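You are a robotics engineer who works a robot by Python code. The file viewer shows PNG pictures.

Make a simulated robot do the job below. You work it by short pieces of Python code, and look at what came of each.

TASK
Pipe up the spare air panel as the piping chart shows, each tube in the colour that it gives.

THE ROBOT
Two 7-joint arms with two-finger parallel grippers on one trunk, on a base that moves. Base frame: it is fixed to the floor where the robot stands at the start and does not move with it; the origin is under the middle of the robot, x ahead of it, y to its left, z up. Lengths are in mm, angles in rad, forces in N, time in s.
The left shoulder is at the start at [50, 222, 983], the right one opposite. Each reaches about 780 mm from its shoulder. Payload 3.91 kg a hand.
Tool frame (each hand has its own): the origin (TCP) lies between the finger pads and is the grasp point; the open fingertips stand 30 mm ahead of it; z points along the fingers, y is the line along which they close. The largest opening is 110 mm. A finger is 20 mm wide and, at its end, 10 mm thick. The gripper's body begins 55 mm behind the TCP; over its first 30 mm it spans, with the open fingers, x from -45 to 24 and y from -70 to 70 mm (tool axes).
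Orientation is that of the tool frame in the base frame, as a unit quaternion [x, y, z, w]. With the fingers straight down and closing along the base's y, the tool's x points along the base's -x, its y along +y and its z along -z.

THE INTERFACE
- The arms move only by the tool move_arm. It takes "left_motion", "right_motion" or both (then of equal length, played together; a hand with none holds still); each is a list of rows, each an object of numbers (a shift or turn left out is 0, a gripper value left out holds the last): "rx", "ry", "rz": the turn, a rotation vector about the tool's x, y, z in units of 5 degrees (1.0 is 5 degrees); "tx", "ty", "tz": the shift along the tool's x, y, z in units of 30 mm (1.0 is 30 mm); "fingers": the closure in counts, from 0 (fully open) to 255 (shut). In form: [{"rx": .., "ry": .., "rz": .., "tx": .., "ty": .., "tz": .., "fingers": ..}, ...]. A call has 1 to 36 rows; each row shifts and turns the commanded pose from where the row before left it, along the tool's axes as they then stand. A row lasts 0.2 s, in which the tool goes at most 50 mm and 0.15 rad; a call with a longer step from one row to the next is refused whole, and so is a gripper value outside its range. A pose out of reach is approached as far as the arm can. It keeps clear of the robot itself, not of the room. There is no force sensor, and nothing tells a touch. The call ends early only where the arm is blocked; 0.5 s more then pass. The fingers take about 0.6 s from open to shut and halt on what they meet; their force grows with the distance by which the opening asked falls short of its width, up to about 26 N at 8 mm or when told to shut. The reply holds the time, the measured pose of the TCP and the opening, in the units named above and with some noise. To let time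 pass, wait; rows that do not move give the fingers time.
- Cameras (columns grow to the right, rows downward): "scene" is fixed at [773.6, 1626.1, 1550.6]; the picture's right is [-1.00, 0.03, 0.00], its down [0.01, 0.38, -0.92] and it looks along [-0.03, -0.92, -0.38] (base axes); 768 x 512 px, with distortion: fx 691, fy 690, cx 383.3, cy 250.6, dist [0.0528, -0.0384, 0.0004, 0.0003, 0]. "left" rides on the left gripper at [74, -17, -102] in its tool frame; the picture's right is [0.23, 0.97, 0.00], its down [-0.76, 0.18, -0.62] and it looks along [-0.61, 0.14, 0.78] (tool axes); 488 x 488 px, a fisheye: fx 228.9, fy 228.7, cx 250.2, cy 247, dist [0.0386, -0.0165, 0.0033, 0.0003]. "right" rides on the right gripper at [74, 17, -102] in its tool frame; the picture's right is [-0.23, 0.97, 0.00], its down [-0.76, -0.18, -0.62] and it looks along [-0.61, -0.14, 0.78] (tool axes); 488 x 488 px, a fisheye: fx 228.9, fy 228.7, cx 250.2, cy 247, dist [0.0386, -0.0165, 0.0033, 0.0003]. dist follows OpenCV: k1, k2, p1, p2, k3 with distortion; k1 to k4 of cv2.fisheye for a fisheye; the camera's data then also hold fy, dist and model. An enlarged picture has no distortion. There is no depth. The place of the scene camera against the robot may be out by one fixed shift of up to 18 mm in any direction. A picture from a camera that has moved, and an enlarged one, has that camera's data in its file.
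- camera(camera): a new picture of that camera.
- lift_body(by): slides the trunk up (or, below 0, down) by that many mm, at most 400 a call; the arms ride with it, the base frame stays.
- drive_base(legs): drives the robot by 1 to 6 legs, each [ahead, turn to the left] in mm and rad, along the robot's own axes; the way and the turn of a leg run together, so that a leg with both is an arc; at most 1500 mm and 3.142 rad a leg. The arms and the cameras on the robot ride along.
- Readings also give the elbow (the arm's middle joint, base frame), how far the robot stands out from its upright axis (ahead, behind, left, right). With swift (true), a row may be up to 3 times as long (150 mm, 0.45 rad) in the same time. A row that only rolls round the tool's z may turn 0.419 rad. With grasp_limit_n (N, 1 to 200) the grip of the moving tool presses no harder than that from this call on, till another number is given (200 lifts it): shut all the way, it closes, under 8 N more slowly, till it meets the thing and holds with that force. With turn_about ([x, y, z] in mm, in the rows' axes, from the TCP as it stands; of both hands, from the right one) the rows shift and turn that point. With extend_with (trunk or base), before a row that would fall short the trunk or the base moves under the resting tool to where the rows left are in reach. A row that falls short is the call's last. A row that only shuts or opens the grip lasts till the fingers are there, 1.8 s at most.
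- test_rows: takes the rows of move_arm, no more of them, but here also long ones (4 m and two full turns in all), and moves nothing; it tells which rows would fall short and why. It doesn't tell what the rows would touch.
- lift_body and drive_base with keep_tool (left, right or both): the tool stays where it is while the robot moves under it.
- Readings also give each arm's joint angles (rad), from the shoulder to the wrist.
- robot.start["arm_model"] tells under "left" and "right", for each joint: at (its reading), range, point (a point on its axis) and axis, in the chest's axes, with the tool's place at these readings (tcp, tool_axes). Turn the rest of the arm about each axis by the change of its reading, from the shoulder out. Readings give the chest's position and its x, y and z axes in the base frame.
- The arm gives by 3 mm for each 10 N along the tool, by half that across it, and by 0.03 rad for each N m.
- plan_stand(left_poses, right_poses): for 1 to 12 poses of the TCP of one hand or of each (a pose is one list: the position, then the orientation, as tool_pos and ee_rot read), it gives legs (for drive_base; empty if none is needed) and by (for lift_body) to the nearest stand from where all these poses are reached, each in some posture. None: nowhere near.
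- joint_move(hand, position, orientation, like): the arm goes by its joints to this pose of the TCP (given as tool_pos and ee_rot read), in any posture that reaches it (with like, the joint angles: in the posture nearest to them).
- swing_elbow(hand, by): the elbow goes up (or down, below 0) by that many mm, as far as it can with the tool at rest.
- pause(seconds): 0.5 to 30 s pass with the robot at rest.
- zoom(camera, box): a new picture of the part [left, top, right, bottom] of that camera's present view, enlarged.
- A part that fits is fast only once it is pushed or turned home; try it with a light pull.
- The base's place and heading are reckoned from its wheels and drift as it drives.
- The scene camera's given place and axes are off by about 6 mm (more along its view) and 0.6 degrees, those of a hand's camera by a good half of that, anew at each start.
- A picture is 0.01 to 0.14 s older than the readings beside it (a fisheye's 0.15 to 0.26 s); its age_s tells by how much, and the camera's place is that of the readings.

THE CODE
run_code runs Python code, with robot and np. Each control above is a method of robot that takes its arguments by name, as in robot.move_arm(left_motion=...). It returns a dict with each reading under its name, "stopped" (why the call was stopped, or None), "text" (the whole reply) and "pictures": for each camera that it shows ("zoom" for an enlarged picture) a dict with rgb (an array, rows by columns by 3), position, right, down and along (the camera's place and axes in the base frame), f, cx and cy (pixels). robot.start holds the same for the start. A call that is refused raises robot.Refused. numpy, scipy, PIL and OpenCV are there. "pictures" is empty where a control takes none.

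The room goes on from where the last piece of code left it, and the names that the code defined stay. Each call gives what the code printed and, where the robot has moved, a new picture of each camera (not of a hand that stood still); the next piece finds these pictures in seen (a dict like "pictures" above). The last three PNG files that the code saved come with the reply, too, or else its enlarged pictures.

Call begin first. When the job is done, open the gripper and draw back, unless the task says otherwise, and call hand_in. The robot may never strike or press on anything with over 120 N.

Request:
begin()

```text
The code runs in /workdir/runs/start0.
clock: 0.0
left_tool_pos: [301.9, 157.8, 1102.1]
left_ee_rot: [0.0, 1.0, -0.001, 0.0]
left_finger_gap: 110.0
left_joint angles: [2.368, 0.7, -1.456, 1.759, -0.787, 2.011, -1.859]
left_elbow: [211.5, 397.1, 1158.5]
right_tool_pos: [369.9, -161.3, 1041.2]
right_ee_rot: [0.0, 1.0, 0.0, 0.0]
right_finger_gap: 109.8
right_joint angles: [2.054, 0.682, -1.337, 1.733, -1.07, 2.011, -1.93]
right_elbow: [264.1, -397.4, 1099.5]
trunk travel left (down, up): [-225.0, 257.0]
robot x, y, heading: [0.6, -0.4, 0.001]
stands out: [415.0, 293.0, 462.0, 462.0]
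chest position: [0.3, 1.3, 983.4]
chest axes: [[1.0, 0.0, 0.0], [0.0, 1.0, 0.0], [0.0, 0.0, 1.0]]
at 0 s; pictures: scene, right, left
```

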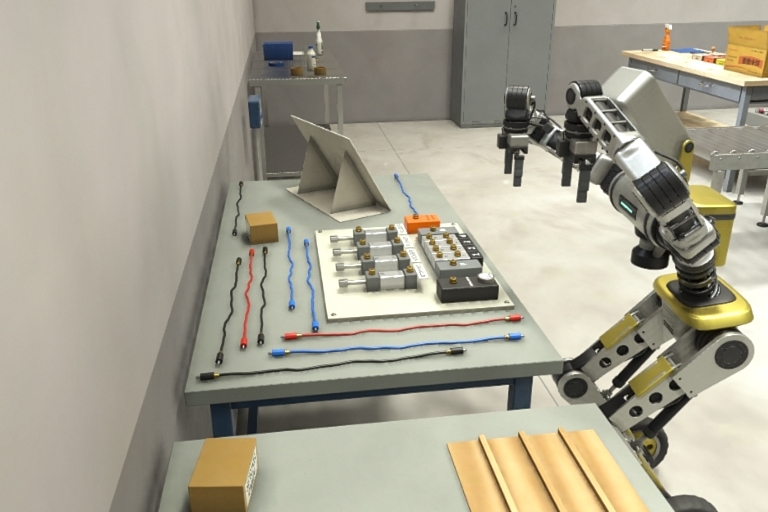

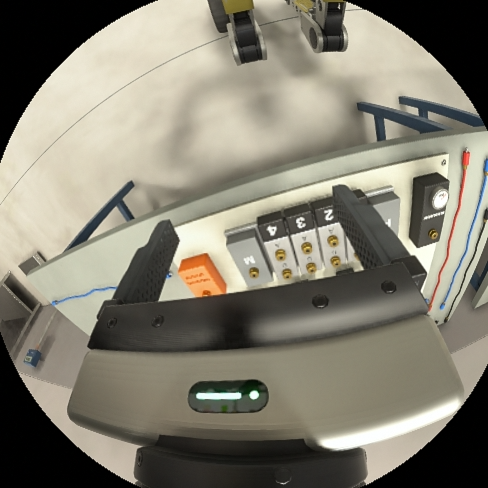

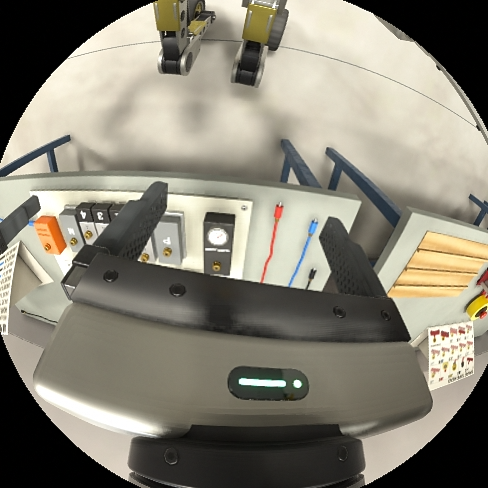

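```python
import json
print({k:(v if k not in('pictures','text') else '') for k,v in robot.start.items()})
for k,p in robot.start['pictures'].items():
    print(k,{a:b for a,b in p.items() if a!='rgb'})
z=robot.zoom(camera='scene',box=[300,190,530,340])
z=robot.zoom(camera='scene',box=[180,160,560,410])
z=robot.zoom(camera='scene',box=[270,100,450,230])
print({a:b for a,b in z['pictures']['zoom'].items() if a!='rgb'}, z['pictures']['zoom']['rgb'].shape)
```

```text
{'stopped': None, 'text': '', 'clock': 0.0, 'left_tool_pos': [301.9, 157.8, 1102.1], 'left_ee_rot': [0.0, 1.0, -0.001, 0.0], 'left_finger_gap': 110.0, 'left_joint angles': [2.368, 0.7, -1.456, 1.759, -0.787, 2.011, -1.859], 'left_elbow': [211.5, 397.1, 1158.5], 'right_tool_pos': [369.9, -161.3, 1041.2], 'right_ee_rot': [0.0, 1.0, 0.0, 0.0], 'right_finger_gap': 109.8, 'right_joint angles': [2.054, 0.682, -1.337, 1.733, -1.07, 2.011, -1.93], 'right_elbow': [264.1, -397.4, 1099.5], 'trunk travel left (down, up)': [-225.0, 257.0], 'robot x, y, heading': [0.6, -0.4, 0.001], 'stands out': [415.0, 293.0, 462.0, 462.0], 'chest position': [0.3, 1.3, 983.4], 'chest axes': [[1.0, 0.0, 0.0], [0.0, 1.0, 0.0], [0.0, 0.0, 1.0]], 'pictures': '', 'arm_model': {'left': {'at': [2.36789, 0.70023, -1.45526, 1.75999, -0.78732, 2.00992, -1.8586], 'range': [[-1.15192, 2.96706], [-0.40143, 2.56563], [-2.56563, 2.56563], [0.03491, 2.51327], [-2.86234, 2.86234], [-2.00713, 2.00713], [-3.00197, 3.00197]], 'point': [[50.0, 157.8, 0.0], [50.0, 222.2, 0.0], [97.7, 279.8, 48.8], [216.3, 398.8, 173.6], [252.0, 328.7, 225.6], [302.4, 158.8, 309.0], [302.5, 158.8, 254.0]], 'axis': [[0.0, -1.0, 0.0], [-0.7153, 0.0, 0.6988], [-0.5344, -0.6444, -0.547], [0.7625, -0.0882, -0.641], [-0.2578, 0.8673, -0.4259], [0.9585, 0.2849, 0.0], [-0.0003, 0.0008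, 1.0]], 'slides': [False, False, False, False, False, False, False], 'tcp': [302.5, 158.7, 119.0], 'tool_axes': [[-1.0, -0.0011, -0.0003], [-0.0011, 1.0, -0.0008], [0.0003, -0.0008, -1.0]]}, 'right': {'at': [2.05355, 0.68207, -1.33692, 1.73311, -1.06971, 2.00992, -1.93068], 'range': [[-1.15192, 2.96706], [-0.40143, 2.56563], [-2.56563, 2.56563], [0.03491, 2.51327], [-2.86234, 2.86234], [-2.00713, 2.00713], [-3.00197, 3.00197]], 'point': [[50.0, -157.8, 0.0], [50.0, -222.2, 0.0], [111.4, -278.5, 32.2], [263.3, -394.8, 117.0], [307.7, -326.7, 164.9], [370.1, -160.8, 248.2], [370.1, -160.8, 193.2]], 'axis': [[0.0, -1.0, 0.0], [0.4643, 0.0, -0.8857], [0.6875, -0.6304, 0.3604], [-0.581, -0.1799, 0.7938], [0.3187, 0.8471, 0.4252], [-0.9359, 0.3522, -0.0001], [0.0001, 0.0, -1.0]], 'slides': [False, False, False, False, False, False, False], 'tcp': [370.1, -160.8, 58.2], 'tool_axes': [[-1.0, 0.0, -0.0001], [0.0, 1.0, 0.0], [0.0001, 0.0, -1.0]]}}}
scene {'position': array([ 773.6, 1626.1, 1550.6]), 'right': array([-0.9996,  0.0275,  0.    ]), 'down': array([ 0.0105,  0.3825, -0.9239]), 'along': array([-0.0254, -0.9236, -0.3826]), 'f': 691.0, 'cx': 383.3, 'cy': 250.6, 'fy': 690.0, 'dist': array([ 0.0528, -0.0384,  0.0004,  0.0003,  0.    ]), 'model': 'radial', 'age_s': 0.029}
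right {'position': array([ 296.9, -144. , 1142.6]), 'right': array([0.2282, 0.9737, 0.0024]), 'down': array([ 0.7613, -0.1799,  0.623 ]), 'along': array([ 0.607 , -0.1404, -0.7822]), 'f': 228.9, 'cx': 250.2, 'cy': 247.0, 'fy': 228.7, 'dist': array([ 0.0386, -0.0165,  0.0033,  0.0003]), 'model': 'fisheye', 'age_s': 0.234}
left {'position': array([ 226.9,  142.4, 1203.7]), 'right': array([-0.2276,  0.9738,  0.0011]), 'down': array([0.7609, 0.1771, 0.6242]), 'along': array([ 0.6076,  0.1429, -0.7813]), 'f': 228.9, 'cx': 250.2, 'cy': 247.0, 'fy': 228.7, 'dist': array([ 0.0386, -0.0165,  0.0033,  0.0003]), 'model': 'fisheye', 'age_s': 0.237}
{'position': array([ 773.6, 1626.1, 1550.6]), 'right': array([-0.9996,  0.0275,  0.    ]), 'down': array([ 0.0105,  0.3825, -0.9239]), 'along': array([-0.0254, -0.9236, -0.3826]), 'f': 2723.9, 'cx': 475.4, 'cy': 593.1, 'age_s': 0.029} (512, 768, 3)
at 0 s; pictures: 002_zoom.png, 003_zoom.png, 004_zoom.png
```

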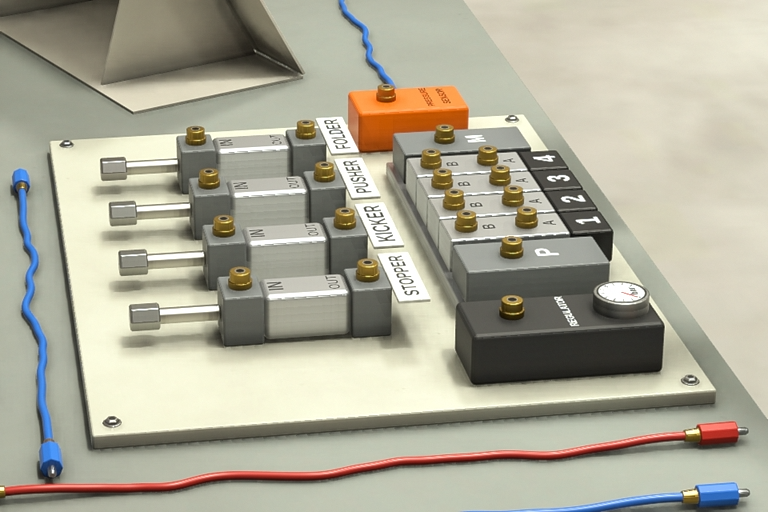

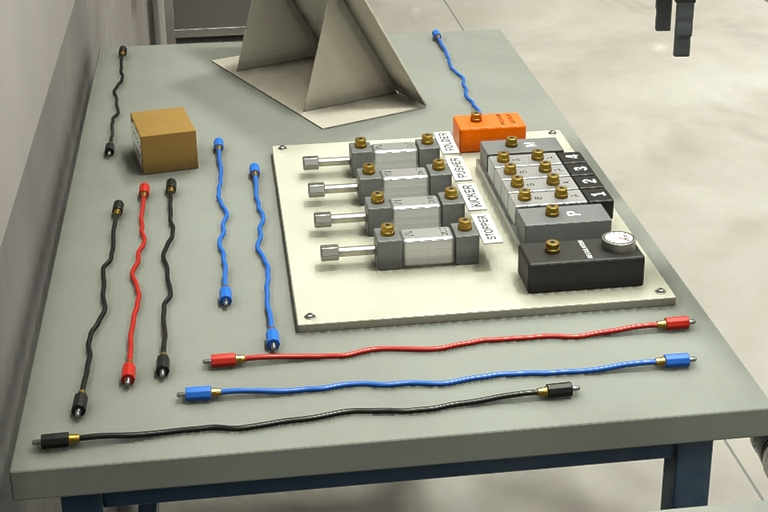

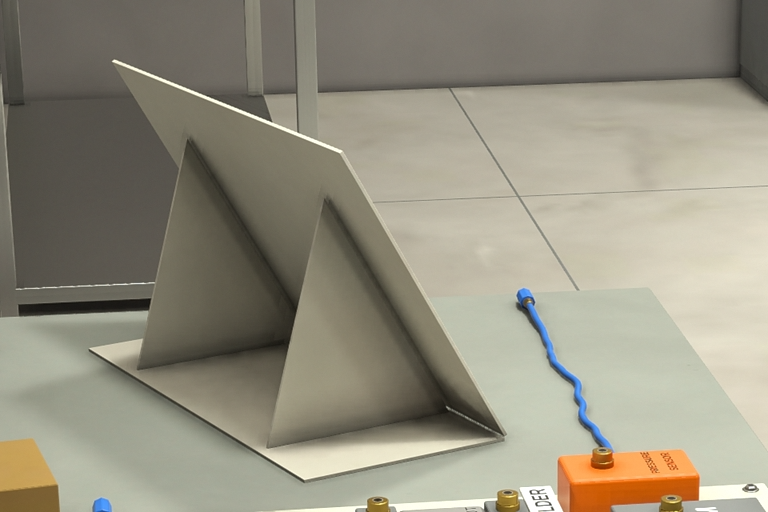

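```python
import cv2, time
from PIL import Image
from scipy.spatial.transform import Rotation as Rot
np.set_printoptions(precision=3,suppress=True,linewidth=160)
def ray(p,u,v):
    m=p.get('model'); fx=p['f']; fy=p.get('fy',fx)
    K=np.array([[fx,0,p['cx']],[0,fy,p['cy']],[0,0,1.]])
    if m=='fisheye':
        x=(u-p['cx'])/fx;y=(v-p['cy'])/fy; td=np.hypot(x,y); k=p['dist']; t=td
        for i in range(30):
            t=td/(1+k[0]*t**2+k[1]*t**4+k[2]*t**6+k[3]*t**8)
        d=np.array([x/td*np.sin(t),y/td*np.sin(t),np.cos(t)]) if td>1e-9 else np.array([0,0,1.])
    elif m=='radial':
        q=cv2.undistortPoints(np.array([[[u,v]]],float),K,np.array(p['dist'],float))[0,0]; d=np.array([q[0],q[1],1.])
    else:
        d=np.array([(u-p['cx'])/fx,(v-p['cy'])/fy,1.])
    w=d[0]*np.array(p['right'])+d[1]*np.array(p['down'])+d[2]*np.array(p['along'])
    return np.array(p['position'],float),w/np.linalg.norm(w)
def proj(p,X):
    d=np.array(X,float)-p['position']; c=np.array([d@p['right'],d@p['down'],d@p['along']])
    m=p.get('model'); fx=p['f']; fy=p.get('fy',fx)
    if m=='fisheye':
        r=np.hypot(c[0],c[1]); t=np.arctan2(r,c[2]); k=p['dist']
        td=t*(1+k[0]*t**2+k[1]*t**4+k[2]*t**6+k[3]*t**8)
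        return np.array([p['cx']+fx*td*c[0]/r,p['cy']+fy*td*c[1]/r])
    x,y=c[0]/c[2],c[1]/c[2]
    if m=='radial':
        k1,k2,p1,p2,k3=p['dist']; r2=x*x+y*y; s=1+k1*r2+k2*r2*r2+k3*r2**3
        x,y=x*s+2*p1*x*y+p2*(r2+2*x*x),y*s+p1*(r2+2*y*y)+2*p2*x*y
    return np.array([p['cx']+fx*x,p['cy']+fy*y])
def onz(p,u,v,z):
    o,d=ray(p,u,v); return o+d*(z-o[2])/d[2]
def tri(obs):
    A=np.zeros((3,3));b=np.zeros(3);rs=[]
    for p,u,v in obs:
        o,d=ray(p,u,v);M=np.eye(3)-np.outer(d,d);A+=M;b+=M@o;rs.append((o,M))
    X=np.linalg.solve(A,b)
    return X,[round(float(np.linalg.norm(M@(X-o))),2) for o,M in rs]
S0=robot.start['pictures']
print('regulator port',tri([(S0['scene'],453,280),(S0['right'],434,235),(S0['left'],217,267)]))
print('M port',tri([(S0['scene'],433,229),(S0['right'],254,272),(S0['left'],75,243)]))
print('sensor port',tri([(S0['scene'],416,217),(S0['right'],207,293),(S0['left'],47,246)]))
print('red tip',tri([(S0['scene'],514,318),(S0['right'],466,158),(S0['left'],278,211)]))
print('blue tip',tri([(S0['scene'],514,337),(S0['left'],313,227)]))
a=robot.zoom(camera='left',box=[0,200,150,350])
b=robot.zoom(camera='right',box=[160,150,460,330])
```

```text
regulator port (array([566.677, 149.086, 859.666]), [2.36, 1.03, 3.34])
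M port (array([ 581.164, -201.307,  854.234]), [4.0, 2.96, 3.28])
sensor port (array([ 619.991, -309.864,  852.093]), [4.63, 3.49, 2.26])
red tip (array([436.866, 247.179, 809.522]), [3.5, 1.32, 4.26])
blue tip (array([454.507, 331.063, 808.382]), [2.95, 2.95])
at 0 s; pictures: 005_zoom.png, 006_zoom.png
```

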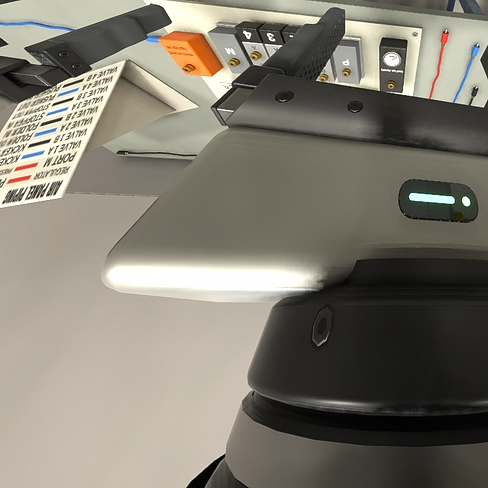

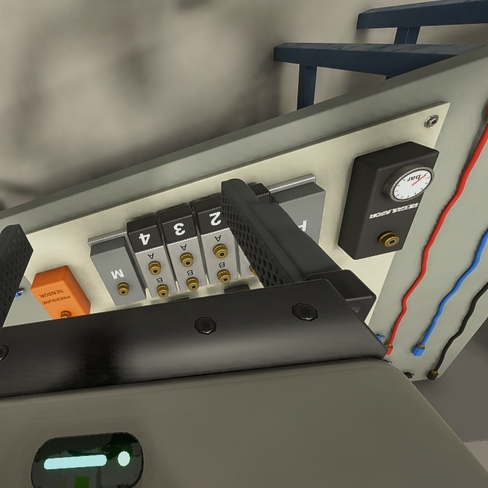

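```python
sc=S0['scene']
for n,(u,v) in dict(stand_near_front=(389,210),stand_near_back=(341,221),stand_far_back=(286,188),table_nl=(562,362),table_nr=(186,394),table_fl=(429,174),table_fr=(230,181),panel1=(514,305),panel2=(328,319),panel3=(316,231),panel4=(457,223),box=(262,242)).items():
    print(n,onz(sc,u,v,800))
a=robot.zoom(camera='left',box=[0,235,60,345])
Image.fromarray(a['pictures']['zoom']['rgb'][::-1,::-1]).resize((900,900),Image.LANCZOS).save('chart0.png')
```

```text
stand_near_front [ 695.255 -536.852  800.   ]
stand_near_back [ 850.918 -434.797  800.   ]
stand_far_back [1060.476 -790.19   800.   ]
table_nl [376.466 417.428 800.   ]
table_nr [1114.635  510.348  800.   ]
table_fl [ 525.424 -957.651  800.   ]
table_fr [1278.19  -882.883  800.   ]
panel1 [422.096 161.475 800.   ]
panel2 [861.581 220.341 800.   ]
panel3 [ 924.444 -347.77   800.   ]
panel4 [ 486.197 -406.304  800.   ]
box [1076.38  -261.443  800.   ]
at 0 s; pictures: chart0.png
```

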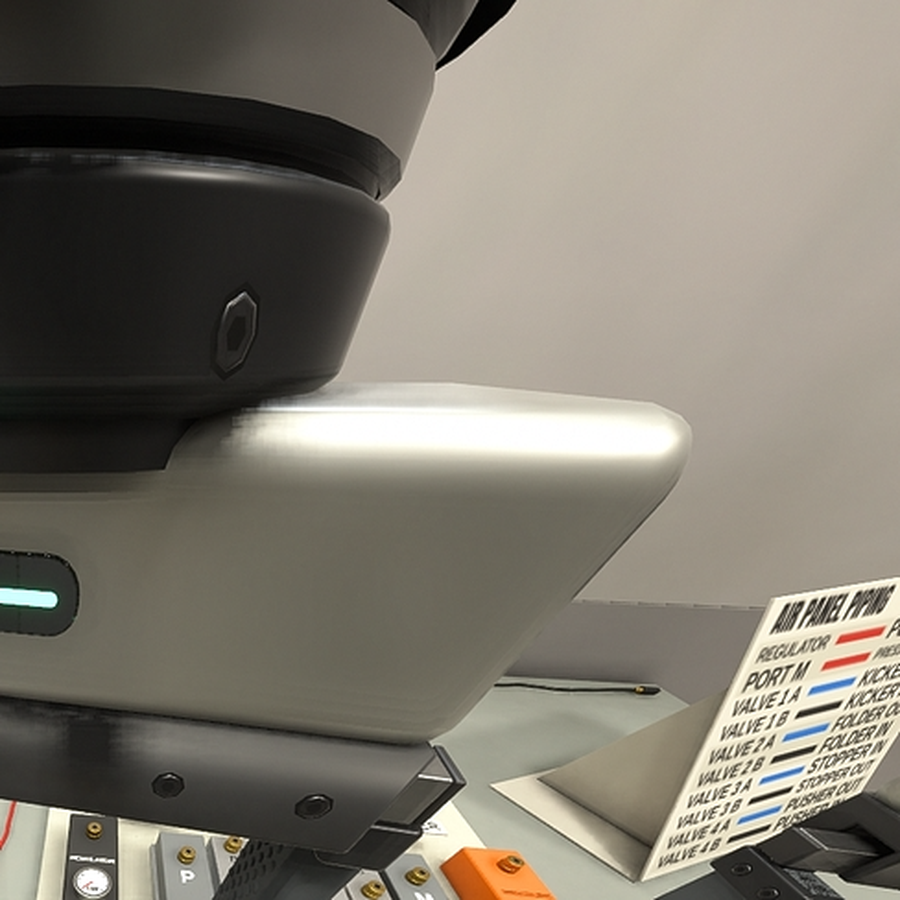

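```python
ST=dict(robot.start); CMD={}
def meas(h,r=None):
    r=r or ST
    return np.array(r[h+'_tool_pos'],float),Rot.from_quat(r[h+'_ee_rot']).as_matrix()
def upd(r):
    global LAST
    LAST=r
    for k,v in r.items():
        if k not in('pictures','text'): ST[k]=v
    return r
def sync(h=None):
    for k in ([h] if h else ['left','right']): CMD[k]=meas(k)
sync()
def unit(v):
    v=np.array(v,float); return v/np.linalg.norm(v)
def frame(z,xhint):
    z=unit(z); x=np.array(xhint,float); x=unit(x-z*(x@z)); return np.column_stack([x,np.cross(z,x),z])
def mkrows(p0,R0,way,step=40,astep=0.12):
    rows=[];p,R=p0.copy(),R0.copy()
    for w in way:
        p1=np.array(w[0],float) if w[0] is not None else p; R1=w[1] if w[1] is not None else R
        st=w[2] if len(w)>2 else step
        rv=Rot.from_matrix(R.T@R1).as_rotvec()
        n=int(max(1,np.ceil(np.linalg.norm(p1-p)/st),np.ceil(np.linalg.norm(rv)/astep)))
        dp=(p1-p)/n; dr=rv/n
        for i in range(n):
            t=R.T@dp/30; a=dr/np.radians(5)
            rows.append(dict(tx=float(t[0]),ty=float(t[1]),tz=float(t[2]),rx=float(a[0]),ry=float(a[1]),rz=float(a[2])))
            p=p+dp; R=R@Rot.from_rotvec(dr).as_matrix()
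    return rows,p,R
def integ(p,R,rows):
    for w in rows:
        p=p+R@np.array([w.get('tx',0),w.get('ty',0),w.get('tz',0)])*30
        R=R@Rot.from_rotvec(np.array([w.get('rx',0),w.get('ry',0),w.get('rz',0)])*np.radians(5)).as_matrix()
    return p,R
def err(h):
    p,R=meas(h); pc,Rc=CMD[h]
    return p-pc, np.degrees(Rot.from_matrix(R@Rc.T).as_rotvec())
def path(h,way,step=40,astep=0.12,fingers=None,quiet=False,**kw):
    rows,p,R=mkrows(*CMD[h],way,step,astep)
    if fingers is not None: rows[0]['fingers']=fingers
    for i in range(0,len(rows),36):
        r=upd(robot.move_arm(**{h+'_motion':rows[i:i+36]},**kw))
        if r['stopped']:
            print('STOPPED',r['stopped']); print(r['text'][-600:]); sync(h); return r
    CMD[h]=(p,R)
    if not quiet:
        e=err(h); print(h,'at',meas(h)[0],'err',e[0],e[1],'gap',ST[h+'_finger_gap'],'q',ST[h+'_joint angles'],'chest z',ST['chest position'][2])
    return r
def go(h,p=None,R=None,**kw): return path(h,[(p,R)],**kw)
def test(h,way):
    rows,p,R=mkrows(*CMD[h],way,400,0.5)
    r=robot.test_rows(**{h+'_motion':rows}); return r['text']
def save(rgb,name,flip=False,scale=1):
    im=Image.fromarray(np.ascontiguousarray(rgb[::-1,::-1] if flip else rgb))
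    if scale!=1: im=im.resize((int(im.width*scale),int(im.height*scale)),Image.LANCZOS)
    im.save(name)
Rc=frame([0.85,-0.35,-0.4],[0,0,-1])
print(test('right',[([450,-520,1100],Rc)]))
```

```text
every row is in reach
at 0 s; pictures: scene
```

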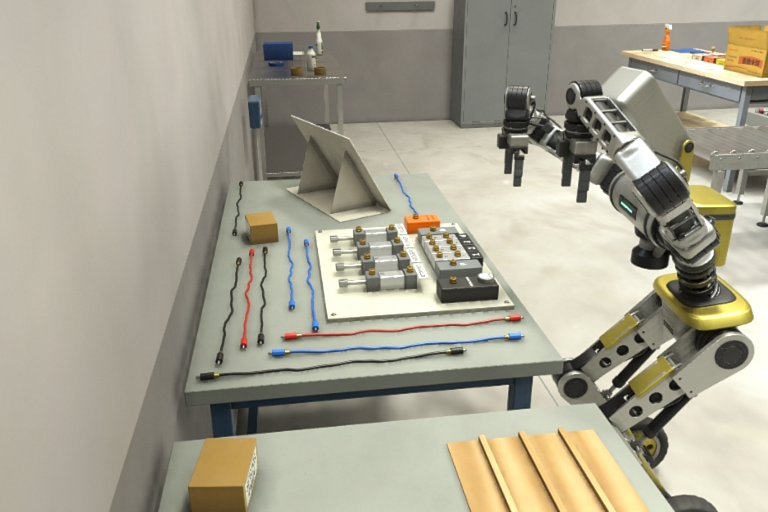

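```python
r=go('right',[480,-520,1100],Rc)
print(r['text'])
p=r['pictures']['right']
u,v=proj(p,[850,-680,920]);print(u,v)
a=robot.zoom(camera='right',box=[int(u-75),max(0,int(v-75)),int(u+75),max(0,int(v-75))+150])
save(a['pictures']['zoom']['rgb'],'chart1.png',True,2)
```

```text
right at [ 479.1 -520.7 1098.7] err [-0.9 -0.7 -1.3] [-0.026  0.275 -0.002] gap 109.8 q [2.192, 1.478, -1.574, 1.765, -2.087, 1.225, -2.506] chest z 983.8
clock: 2.7
left_tool_pos: [301.9, 158.0, 1102.1]
left_ee_rot: [0.0, 1.0, -0.002, 0.0]
left_finger_gap: 110.0
left_joint angles: [2.367, 0.702, -1.456, 1.763, -0.787, 2.009, -1.859]
left_elbow: [211.5, 397.1, 1158.5]
right_tool_pos: [479.1, -520.7, 1098.7]
right_ee_rot: [0.162, 0.822, -0.107, 0.536]
right_finger_gap: 109.8
right_joint angles: [2.192, 1.478, -1.574, 1.765, -2.087, 1.225, -2.506]
right_elbow: [89.7, -516.8, 1012.1]
right joints allow a turn about the tool's z of: [5.411, -0.524]
trunk travel left (down, up): [-225.0, 257.0]
robot x, y, heading: [0.6, -0.4, 0.001]
stands out: [533.0, 293.0, 463.0, 593.0]
chest position: [-0.0, 0.2, 983.8]
chest axes: [[1.0, 0.0, -0.0001], [0.0, 1.0, -0.0002], [0.0001, 0.0002, 1.0]]
Traceback (most recent call last):
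  File "code5", line 4, in <module>
    p=r['pictures']['right']
      ~~~~~~~~~~~~~^^^^^^^^^
KeyError: 'right'
at 3 s; pictures: scene, right
```

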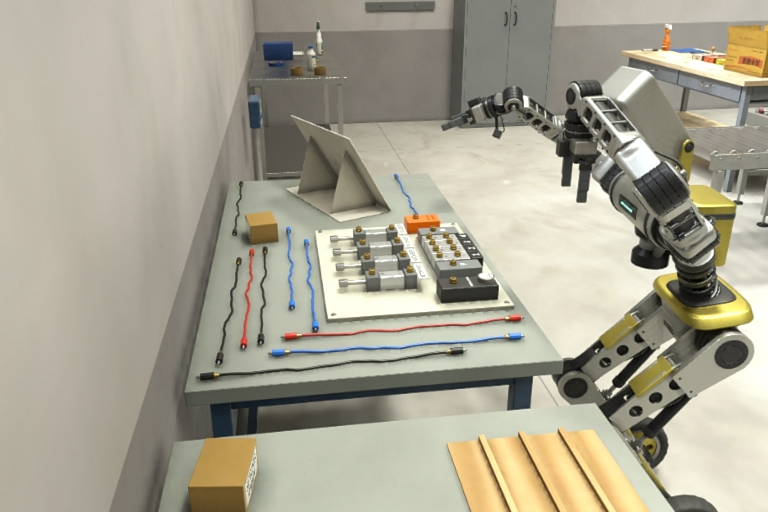

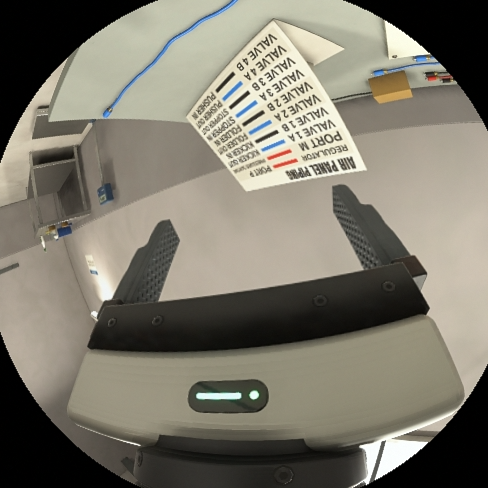

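```python
a=robot.zoom(camera='right',box=[180,10,375,205])
save(a['pictures']['zoom']['rgb'],'chart1.png',True,2)
CH=seen['right']
print({a:b for a,b in CH.items() if a!='rgb'})
```

```text
{'position': array([ 372.3, -459.3, 1072.5]), 'right': array([0.457, 0.865, 0.205]), 'down': array([-0.311, -0.061,  0.948]), 'along': array([ 0.833, -0.497,  0.242]), 'f': 228.9, 'cx': 250.2, 'cy': 247.0, 'fy': 228.7, 'dist': array([ 0.039, -0.017,  0.003,  0.   ]), 'model': 'fisheye', 'age_s': 0.23}
at 3 s; pictures: chart1.png
```

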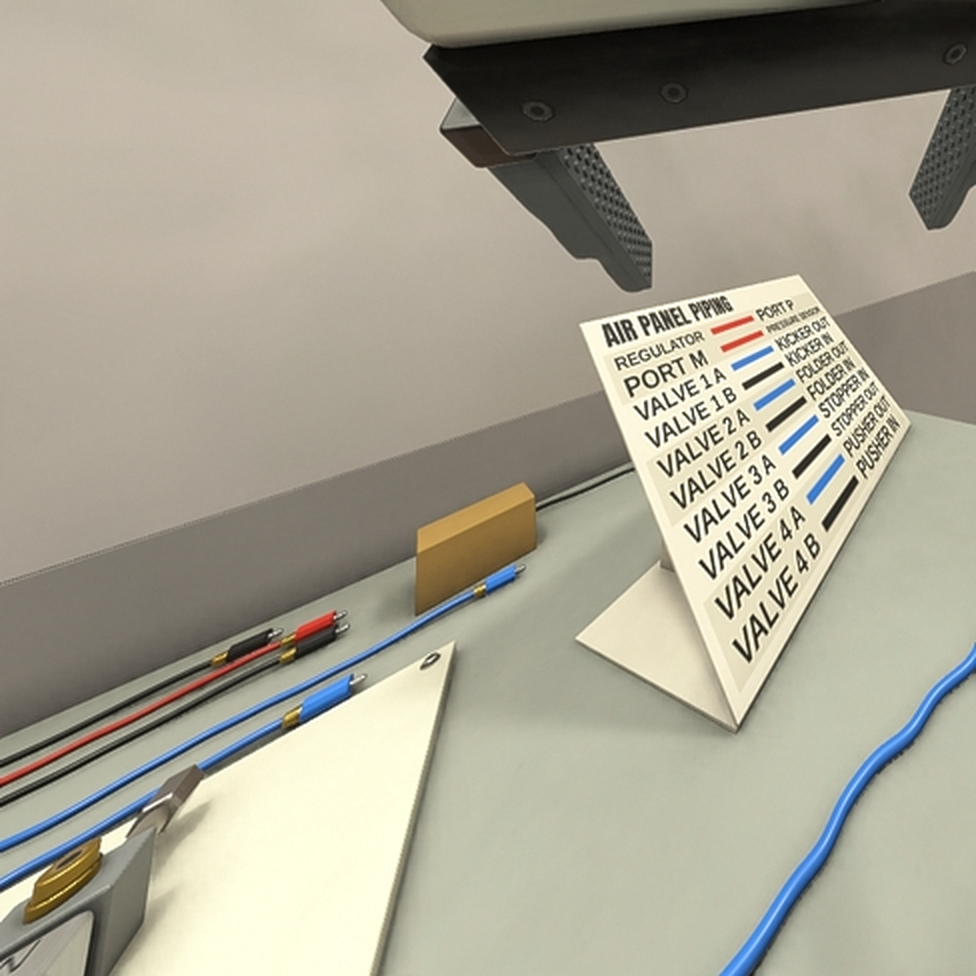

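```python
def zoomat(cam,X,half,p=None):
    p=p or robot.camera(camera=cam)['pictures'][cam]
    u,v=proj(p,X); W,H=p['rgb'].shape[1],p['rgb'].shape[0]
    hu=half*W/H
    l=int(np.clip(u-hu,0,W-2*hu)); t=int(np.clip(v-half,0,H-2*half))
    return robot.zoom(camera=cam,box=[l,t,int(l+2*hu),int(t+2*half)])['pictures']['zoom']
zz=a['pictures']['zoom']
cs=[(488-x/2,488-y/2) for x,y in [(581,322),(801,275),(913,427),(738,728)]]
print([proj(CH,sum(np.array(ray(zz,*c))*np.array([[1],[400]]))) for c in cs])
b=robot.zoom(camera='right',box=[200,70,300,170])['pictures']['zoom']
save(b['rgb'],'chart2.png',True,2)
def warp(zimg,name):
    src=np.float32([proj(zimg,sum(np.array(ray(zz,*c))*np.array([[1],[400]]))) for c in cs])
    Hm=cv2.getPerspectiveTransform(src,np.float32([[0,0],[1000,0],[1000,760],[0,760]]))
    save(cv2.warpPerspective(zimg['rgb'],Hm,(1000,760),flags=cv2.INTER_CUBIC),name)
warp(b,'chart3.png');warp(zz,'chart4.png')
```

```text
[array([366.616, 171.236]), array([245.209, 191.7  ]), array([185.132, 115.603]), array([273.16 ,  19.308])]
at 3 s; pictures: chart2.png, chart3.png, chart4.png
```

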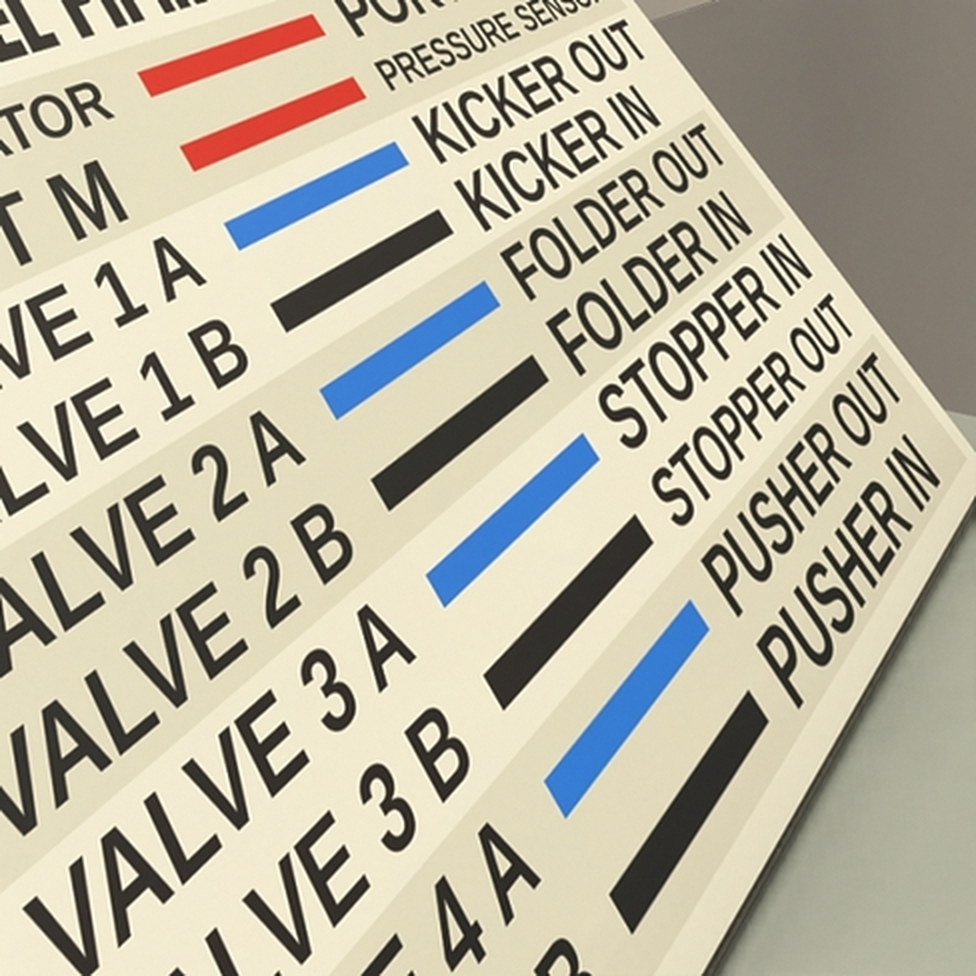

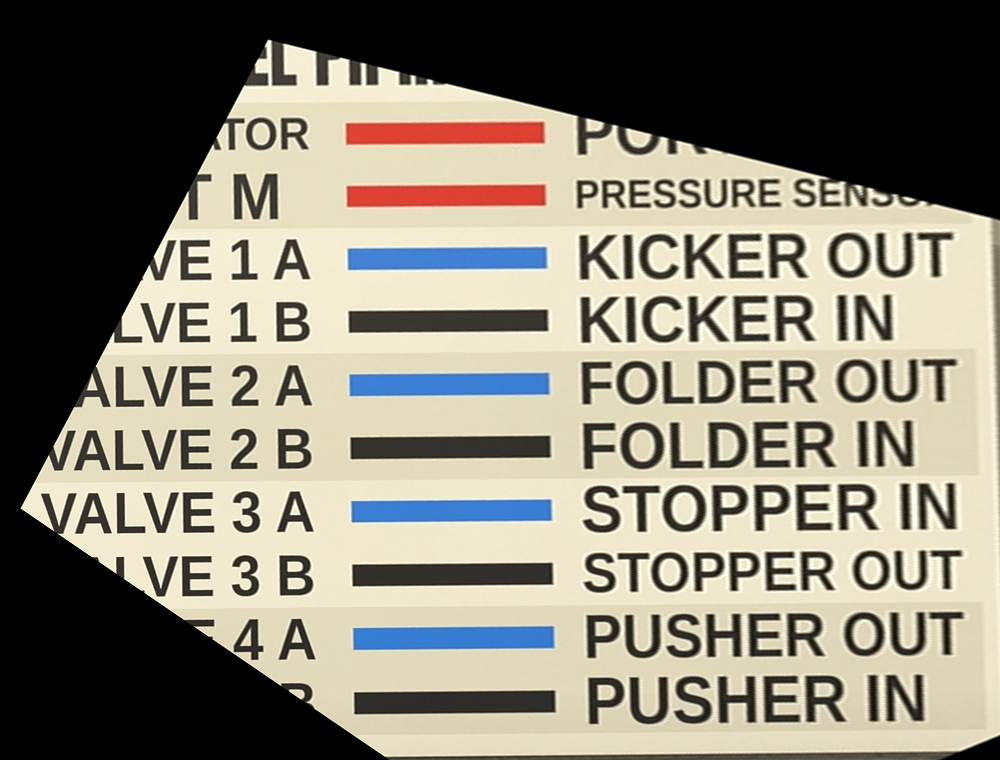

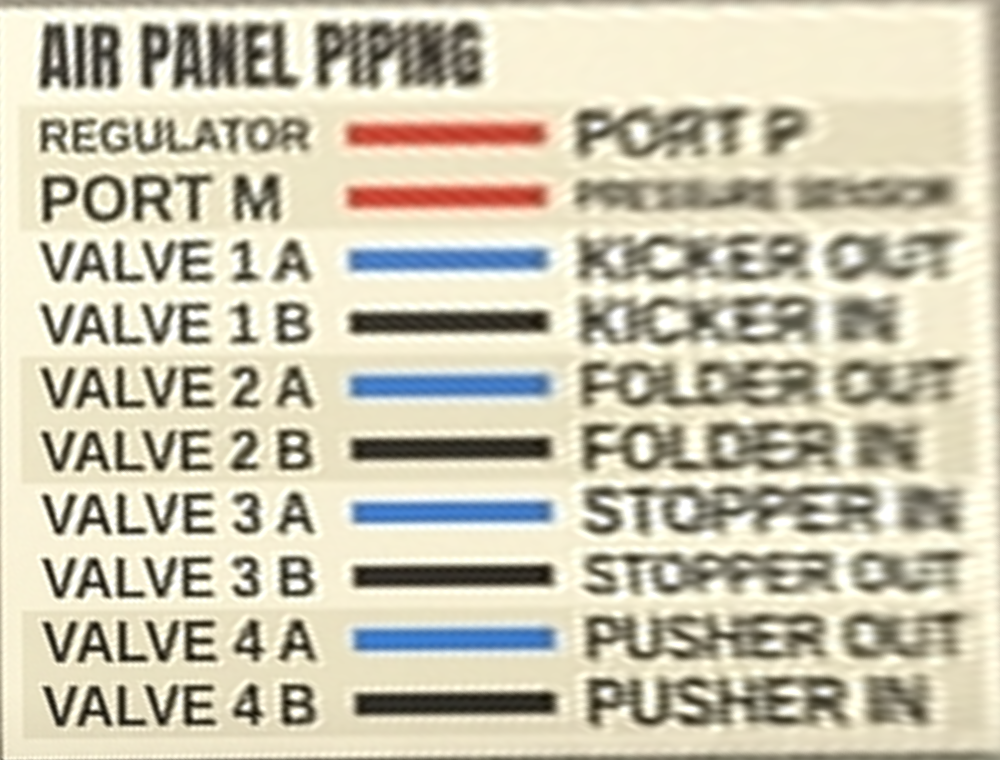

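```python
RD=frame([0,0,-1],[-1,0,0])
def cam(c): return robot.camera(camera=c)['pictures'][c]
def zoom(c,box): return robot.zoom(camera=c,box=[int(x) for x in box])['pictures']['zoom']
R1=frame([-0.2,0,-1],[-1,0,0])
print(test('right',[([480,-350,1080],RD),([620,-170,1030],R1)]))
r=path('right',[([480,-350,1080],RD),([620,-170,1030],R1)])
V=[]
p=cam('right'); V.append(p)
save(p['rgb'],'v.png',True,2)
```

```text
right hand would fall short: row 4 (row 4: joint 6, 7 at its end (1 is at the shoulder); short by 117.0 mm and 0.105 rad; no clear posture reaches the last pose from here; it does with the base 100.0 mm ahead and 0.0 to the left and the trunk moved by 150.0; with extend_with the robot looks for a place from which the rows are in reach)
right at [ 550.3 -257.9 1052.7] err [-69.7 -87.9  22.7] [ 0.    -5.923 -0.   ] gap 109.8 q [2.143, 0.243, -2.108, 0.424, -0.984, 2.019, -3.0] chest z 981.6
at 6 s; pictures: scene, right, v.png
```

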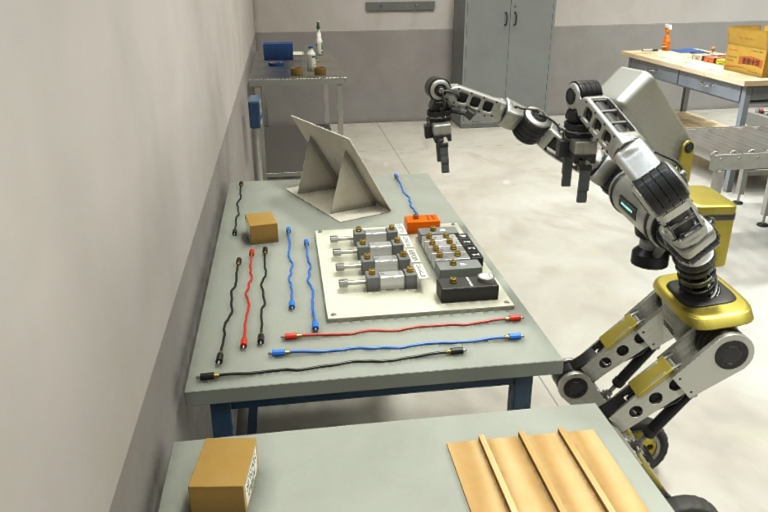

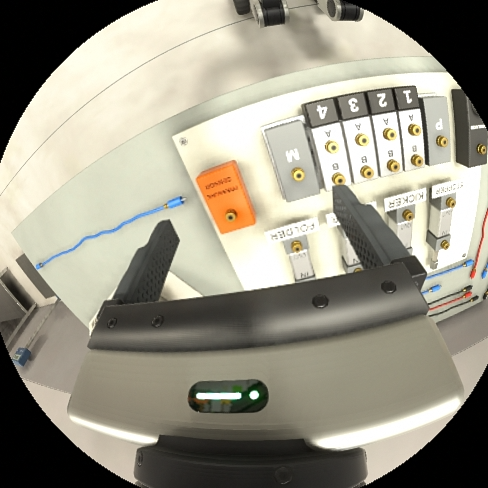

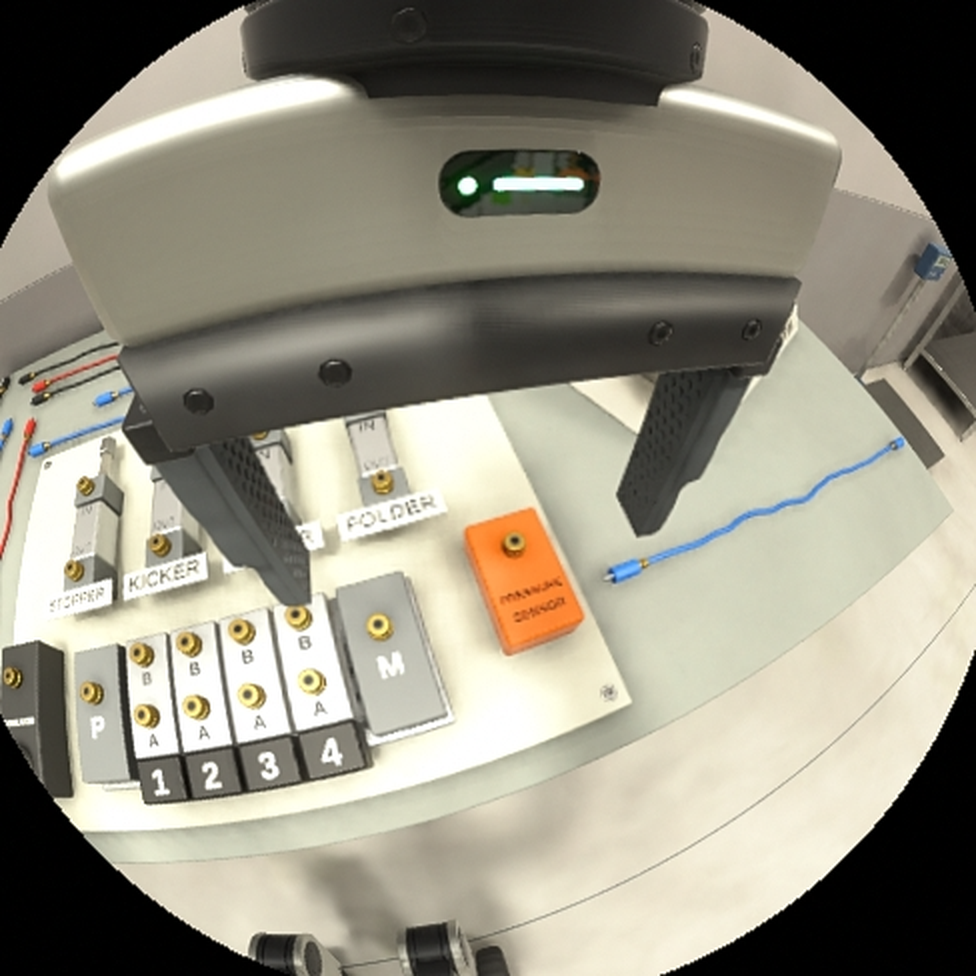

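```python
print(r['text']); print(r.keys()); sync()
AM=robot.start['arm_model']
def rotm(a,t):
    x,y,z=a;c=np.cos(t);s=np.sin(t);C=1-c
    return np.array([[c+x*x*C,x*y*C-z*s,x*z*C+y*s],[y*x*C+z*s,c+y*y*C,y*z*C-x*s],[z*x*C-y*s,z*y*C+x*s,c+z*z*C]])
MOD={h:dict(at=np.array(AM[h]['at']),pt=np.array(AM[h]['point']),ax=np.array([unit(a) for a in AM[h]['axis']]),tcp=np.array(AM[h]['tcp']),R=np.array(AM[h]['tool_axes']).T,rng=np.array(AM[h]['range'])) for h in AM}
def fk(h,q,full=False):
    m=MOD[h];R=np.eye(3);t=np.zeros(3);P=[];A=[]
    for i in range(7):
        P.append(R@m['pt'][i]+t);A.append(R@m['ax'][i])
        Ri=rotm(m['ax'][i],q[i]-m['at'][i]); t=t+R@(m['pt'][i]-Ri@m['pt'][i]); R=R@Ri
    if full: return R@m['tcp']+t,R@m['R'],np.array(P),np.array(A)
    return R@m['tcp']+t,R@m['R']
def chest(r=None):
    r=r or ST; return np.array(r['chest position'],float),np.array(r['chest axes'],float).T
for h in ['left','right']:
    c,C=chest();p,R=fk(h,ST[h+'_joint angles']);print(c+C@p,meas(h)[0],np.degrees(Rot.from_matrix(C@R@meas(h)[1].T).as_rotvec()))
    print(np.linalg.norm(np.diff(np.vstack([MOD[h]['pt'],MOD[h]['tcp']]),axis=0),axis=1))
    print(fk(h,np.zeros(7),True))
import os; print(os.cpu_count())
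```

```text
clock: 6.2
left_tool_pos: [302.0, 157.8, 1102.1]
left_ee_rot: [0.0, 1.0, -0.001, 0.0]
left_finger_gap: 110.0
left_joint angles: [2.368, 0.7, -1.456, 1.758, -0.787, 2.011, -1.859]
left_elbow: [216.6, 398.5, 1154.4]
right_tool_pos: [550.3, -257.9, 1052.7]
right_ee_rot: [0.0, 0.999, 0.0, -0.047]
right_finger_gap: 109.8
right_joint angles: [2.143, 0.243, -2.108, 0.424, -0.984, 2.019, -3.0]
right_elbow: [302.7, -275.7, 1129.2]
right hand out of reach, approached as far as the arm can: row 15 (row 15: joint 6, 7 at its end (1 is at the shoulder); short by 36.0 mm and 0.035 rad)
right joints allow a turn about the tool's z of: [5.934, 0.0]
trunk travel left (down, up): [-225.0, 257.0]
robot x, y, heading: [0.6, -0.4, 0.001]
stands out: [610.0, 293.0, 462.0, 341.0]
chest position: [0.3, 0.2, 981.6]
chest axes: [[1.0, 0.0, -0.0001], [0.0, 1.0, -0.0001], [0.0001, 0.0001, 1.0]]
dict_keys(['stopped', 'text', 'clock', 'left_tool_pos', 'left_ee_rot', 'left_finger_gap', 'left_joint angles', 'left_elbow', 'right_tool_pos', 'right_ee_rot', 'right_finger_gap', 'right_joint angles', 'right_elbow', 'right hand out of reach, approached as far as the arm can', "right joints allow a turn about the tool's z of", 'trunk travel left (down, up)', 'robot x, y, heading', 'stands out', 'chest position', 'chest axes', 'pictures'])
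[ 303.056  159.115 1100.775] [ 302.   157.8 1102.1] [0.063 0.053 0.119]
[ 64.4    89.3   209.289  94.3   195.862  55.    135.   ]
(array([  50.004,  222.243, -775.633]), array([[-1., -0.,  0.],
       [-0.,  1., -0.],
       [-0., -0., -1.]]), array([[  50.   ,  157.8  ,    0.   ],
       [  50.   ,  222.2  ,    0.   ],
       [  49.979,  222.273,  -89.3  ],
       [  70.043,  222.336, -297.625],
       [  50.003,  222.263, -389.771],
       [  50.026,  222.349, -585.633],
       [  50.045,  222.25 , -640.633]]), array([[ 0., -1.,  0.],
       [ 1.,  0., -0.],
       [ 0.,  0.,  1.],
       [ 0., -1., -0.],
       [-0.,  0.,  1.],
       [ 0., -1.,  0.],
       [-0.,  0.,  1.]]))
[ 550.469 -258.167 1052.917] [ 550.3 -257.9 1052.7] [ 0.105 -0.001 -0.169]
[ 64.4    89.311 209.261  94.358 195.846  55.    135.   ]
(array([  49.937, -222.131, -775.68 ]), array([[-1., -0.,  0.],
       [-0.,  1.,  0.],
       [-0.,  0., -1.]]), array([[  50.   , -157.8  ,    0.   ],
       [  50.   , -222.2  ,    0.   ],
       [  50.019, -222.198,  -89.311],
       [  69.925, -222.171, -297.624],
       [  49.91 , -222.144, -389.834],
       [  49.913, -222.145, -585.68 ],
       [  49.925, -222.145, -640.68 ]]), array([[ 0., -1.,  0.],
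       [-1.,  0., -0.],
       [ 0., -0., -1.],
       [ 0., -1., -0.],
       [ 0.,  0., -1.],
       [ 0., -1., -0.],
       [ 0.,  0., -1.]]))
2
at 6 s; pictures: none, as the robot has not moved
```

```python
def Rx(t):c,s=np.cos(t),np.sin(t);return np.array([[1,0,0],[0,c,-s],[0,s,c]])
def Ry(t):c,s=np.cos(t),np.sin(t);return np.array([[c,0,s],[0,1,0],[-s,0,c]])
def Rz(t):c,s=np.cos(t),np.sin(t);return np.array([[c,-s,0],[s,c,0],[0,0,1]])
RNG=MOD['left']['rng']; R00=np.diag([-1.,1,-1])
EO=np.array([20,0,-297.62]);FO=np.array([-20,0,-288.03])
_q4=np.linspace(0.137,2.6,600);_d=np.array([np.linalg.norm(EO+Ry(-q)@FO) for q in _q4])
def wrap(a): return (a+np.pi)%(2*np.pi)-np.pi
def ikall(h,p,R,n=72):
    """p,R in the chest frame -> array of joint solutions inside the limits, margins, elbows"""
    s=1 if h=='left' else -1
    S=np.array([50,222.2*s,0]);W=p-190*R[:,2]-S;d=np.linalg.norm(W)
    if d>_d[0]-1 or d<_d[-1]: return np.zeros((0,7)),np.zeros(0),np.zeros((0,3))
    q4=np.interp(-d,-_d,_q4);w=EO+Ry(-q4)@FO
    A=frame(w,[0,1,0]);B=frame(W,[0.01,0.02,1])
    ph=np.linspace(0,2*np.pi,n,endpoint=False)
    Z=np.zeros((n,3,3));Z[:,0,0]=Z[:,1,1]=np.cos(ph);Z[:,1,0]=np.sin(ph);Z[:,0,1]=-np.sin(ph);Z[:,2,2]=1
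    Rs=B@Z@A.T
    Rw=np.transpose(Rs@Ry(-q4),(0,2,1))@(R@R00.T)
    b=np.arcsin(np.clip(-Rs[:,1,2],-1,1));a=np.arctan2(Rs[:,0,2],Rs[:,2,2]);c=np.arctan2(Rs[:,1,0],Rs[:,1,1])
    e=np.arccos(np.clip(Rw[:,2,2],-1,1));dd=np.arctan2(Rw[:,1,2],Rw[:,0,2]);f=np.arctan2(Rw[:,2,1],-Rw[:,2,0])
    out=[];el=S+Rs@EO
    for (a_,b_,c_) in [(a,b,c),(a+np.pi,np.pi-b,c+np.pi)]:
        for (d_,e_,f_) in [(dd,e,f),(dd+np.pi,-e,f+np.pi)]:
            out.append(wrap(np.column_stack([-a_,s*b_,s*c_,np.full(n,q4),s*d_,-e_,s*f_])))
    Q=np.vstack(out);E=np.vstack([el]*4)
    mg=np.minimum(Q-RNG[:,0],RNG[:,1]-Q).min(1)
    k=mg>0
    return Q[k],mg[k],E[k]
for h in ['left','right']:
    p,R=fk(h,np.array([1.5,0.7,-1,1.2,-0.6,1.4,-1]));Q,mg,E=ikall(h,p,R)
    print(len(Q),max(np.linalg.norm(fk(h,q)[0]-p) for q in Q),max(np.abs(fk(h,q)[1]-R).max() for q in Q))
z1=zoom('scene',[180,160,560,410])
ends=dict(redL=[(695,322),(203,361)],blueL=[(697,360),(177,395)],blackL=[(580,388),(33,442)],blue1=[(273,350),(254,163)],blue2=[(225,306),(218,138)],black1=[(162,378),(171,178)],red1=[(127,386),(145,183)],black2=[(78,417),(119,200)],black3=[(109,156),(123,46)])
for n,e in ends.items():
    a,b=[onz(z1,*x,805) for x in e];print(n,a,b,np.linalg.norm(a-b))
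print('blueR',onz(V[0],186,200,805),onz(V[0],36,267,805),onz(z1,436,30,805))
print('knees',tri([(S0['right'],248,45),(S0['left'],175,60)]),tri([(S0['right'],330,38),(S0['left'],248,70),(sc,575,385)]))
z2=zoom('scene',[540,60,768,512])
```

```text
60 0.11955642102243898 0.00014258385925874917
59 0.16487440487635335 0.00021301617145236262
redL [414.851 234.252 805.   ] [959.369 307.613 805.   ] 549.4379475209073
blueL [431.215 319.992 805.   ] [978.308 376.984 805.   ] 550.0536836387496
blackL [564.439 374.477 805.   ] [1106.198  460.722  805.   ] 548.5807233161862
blue1 [886.111 285.649 805.   ] [ 948.535 -268.579  805.   ] 557.7332555841377
blue2 [947.95  180.496 805.   ] [1010.924 -373.586  805.   ] 557.6487440678388
black1 [998.298 342.258 805.   ] [1061.188 -214.037  805.   ] 559.8385380947075
red1 [1032.27   357.592  805.   ] [1095.108 -196.422  805.   ] 557.5664289745487
black2 [1071.437  416.524  805.   ] [1121.451 -136.419  805.   ] 555.2003902217136
black3 [1163.253 -302.462  805.   ] [1232.851 -860.828  805.   ] 562.6872448496597
blueR [ 595.409 -386.387  805.   ] [ 646.628 -930.096  805.   ] [ 654.613 -949.9    805.   ]
knees (array([ 160.128, -115.152,  413.051]), [2.72, 2.72]) (array([194.452,  98.128, 521.027]), [15.71, 35.28, 34.44])
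at 6 s; pictures: 018_zoom.png, 019_zoom.png
```

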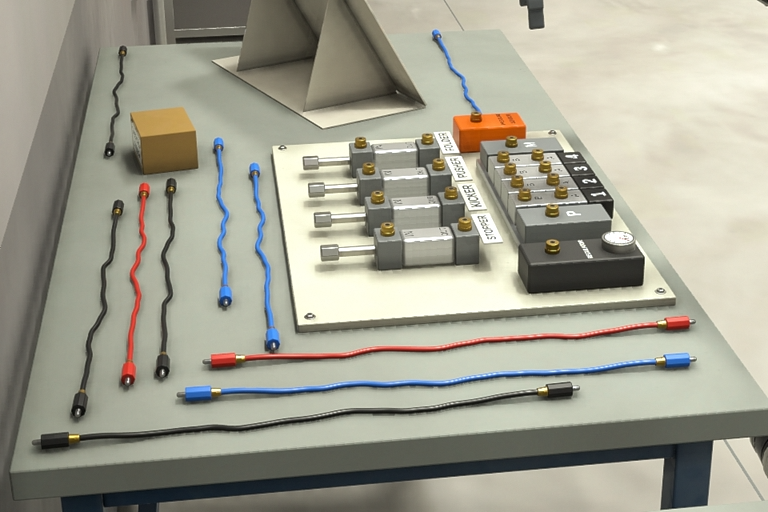

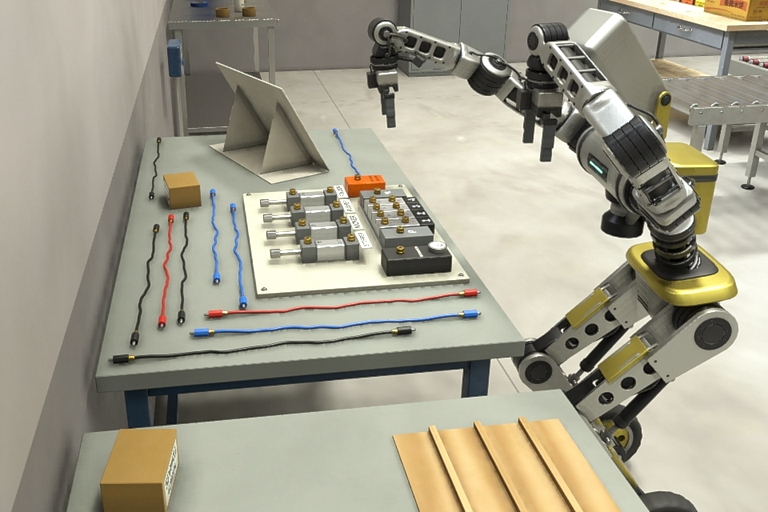

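```python
def ony(p,u,v,y):
    o,d=ray(p,u,v); return o+d*(y-o[1])/d[1]
for n,(u,v,y) in dict(lidar=(600,215,0),lidar_b=(620,238,0),hipfront=(627,252,-60),hipfront2=(640,285,100),waist=(652,250,0),knee=(517,368,130),thigh=(590,298,-115),thighL=(615,335,130),chestfront=(570,140,0),hipback=(738,290,100),wheel=(690,500,250)).items():
    print(n,ony(z2,u,v,y))
z3=zoom('scene',[530,150,768,400])
r=upd(robot.lift_body(by=150)); sync(); print(r['text'])
z4=zoom('scene',[530,100,768,400])
```

```text
lidar [ 97.897   0.    872.737]
lidar_b [ 43.839   0.    815.222]
hipfront [ -5.412 -60.    751.174]
hipfront2 [ 27.417 100.    746.273]
waist [-35.258   0.    783.965]
knee [289.807 130.    555.636]
thigh [  44.523 -115.     597.806]
thighL [ 78.712 130.    637.97 ]
chestfront [ 187.82     0.    1049.692]
hipback [-194.818  100.     730.635]
wheel [-99.516 250.    276.736]
clock: 8.4
left_tool_pos: [302.8, 158.6, 1251.9]
left_ee_rot: [0.0, 1.0, -0.001, 0.0]
left_finger_gap: 110.0
left_joint angles: [2.368, 0.698, -1.454, 1.756, -0.787, 2.014, -1.859]
left_elbow: [217.0, 400.5, 1305.7]
right_tool_pos: [550.5, -257.3, 1202.1]
right_ee_rot: [0.001, 0.999, 0.0, -0.047]
right_finger_gap: 109.8
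right_joint angles: [2.149, 0.232, -2.155, 0.414, -0.944, 2.014, -3.011]
right_elbow: [302.1, -274.6, 1281.9]
trunk travel left (down, up): [-375.0, 107.0]
robot x, y, heading: [0.6, -0.4, 0.001]
stands out: [610.0, 293.0, 462.0, 339.0]
chest position: [0.2, 0.8, 1131.9]
chest axes: [[1.0, 0.0, -0.0003], [0.0, 1.0, -0.0001], [0.0003, 0.0001, 1.0]]
at 8 s; pictures: scene, right, left, 020_zoom.png, 022_zoom.png
```

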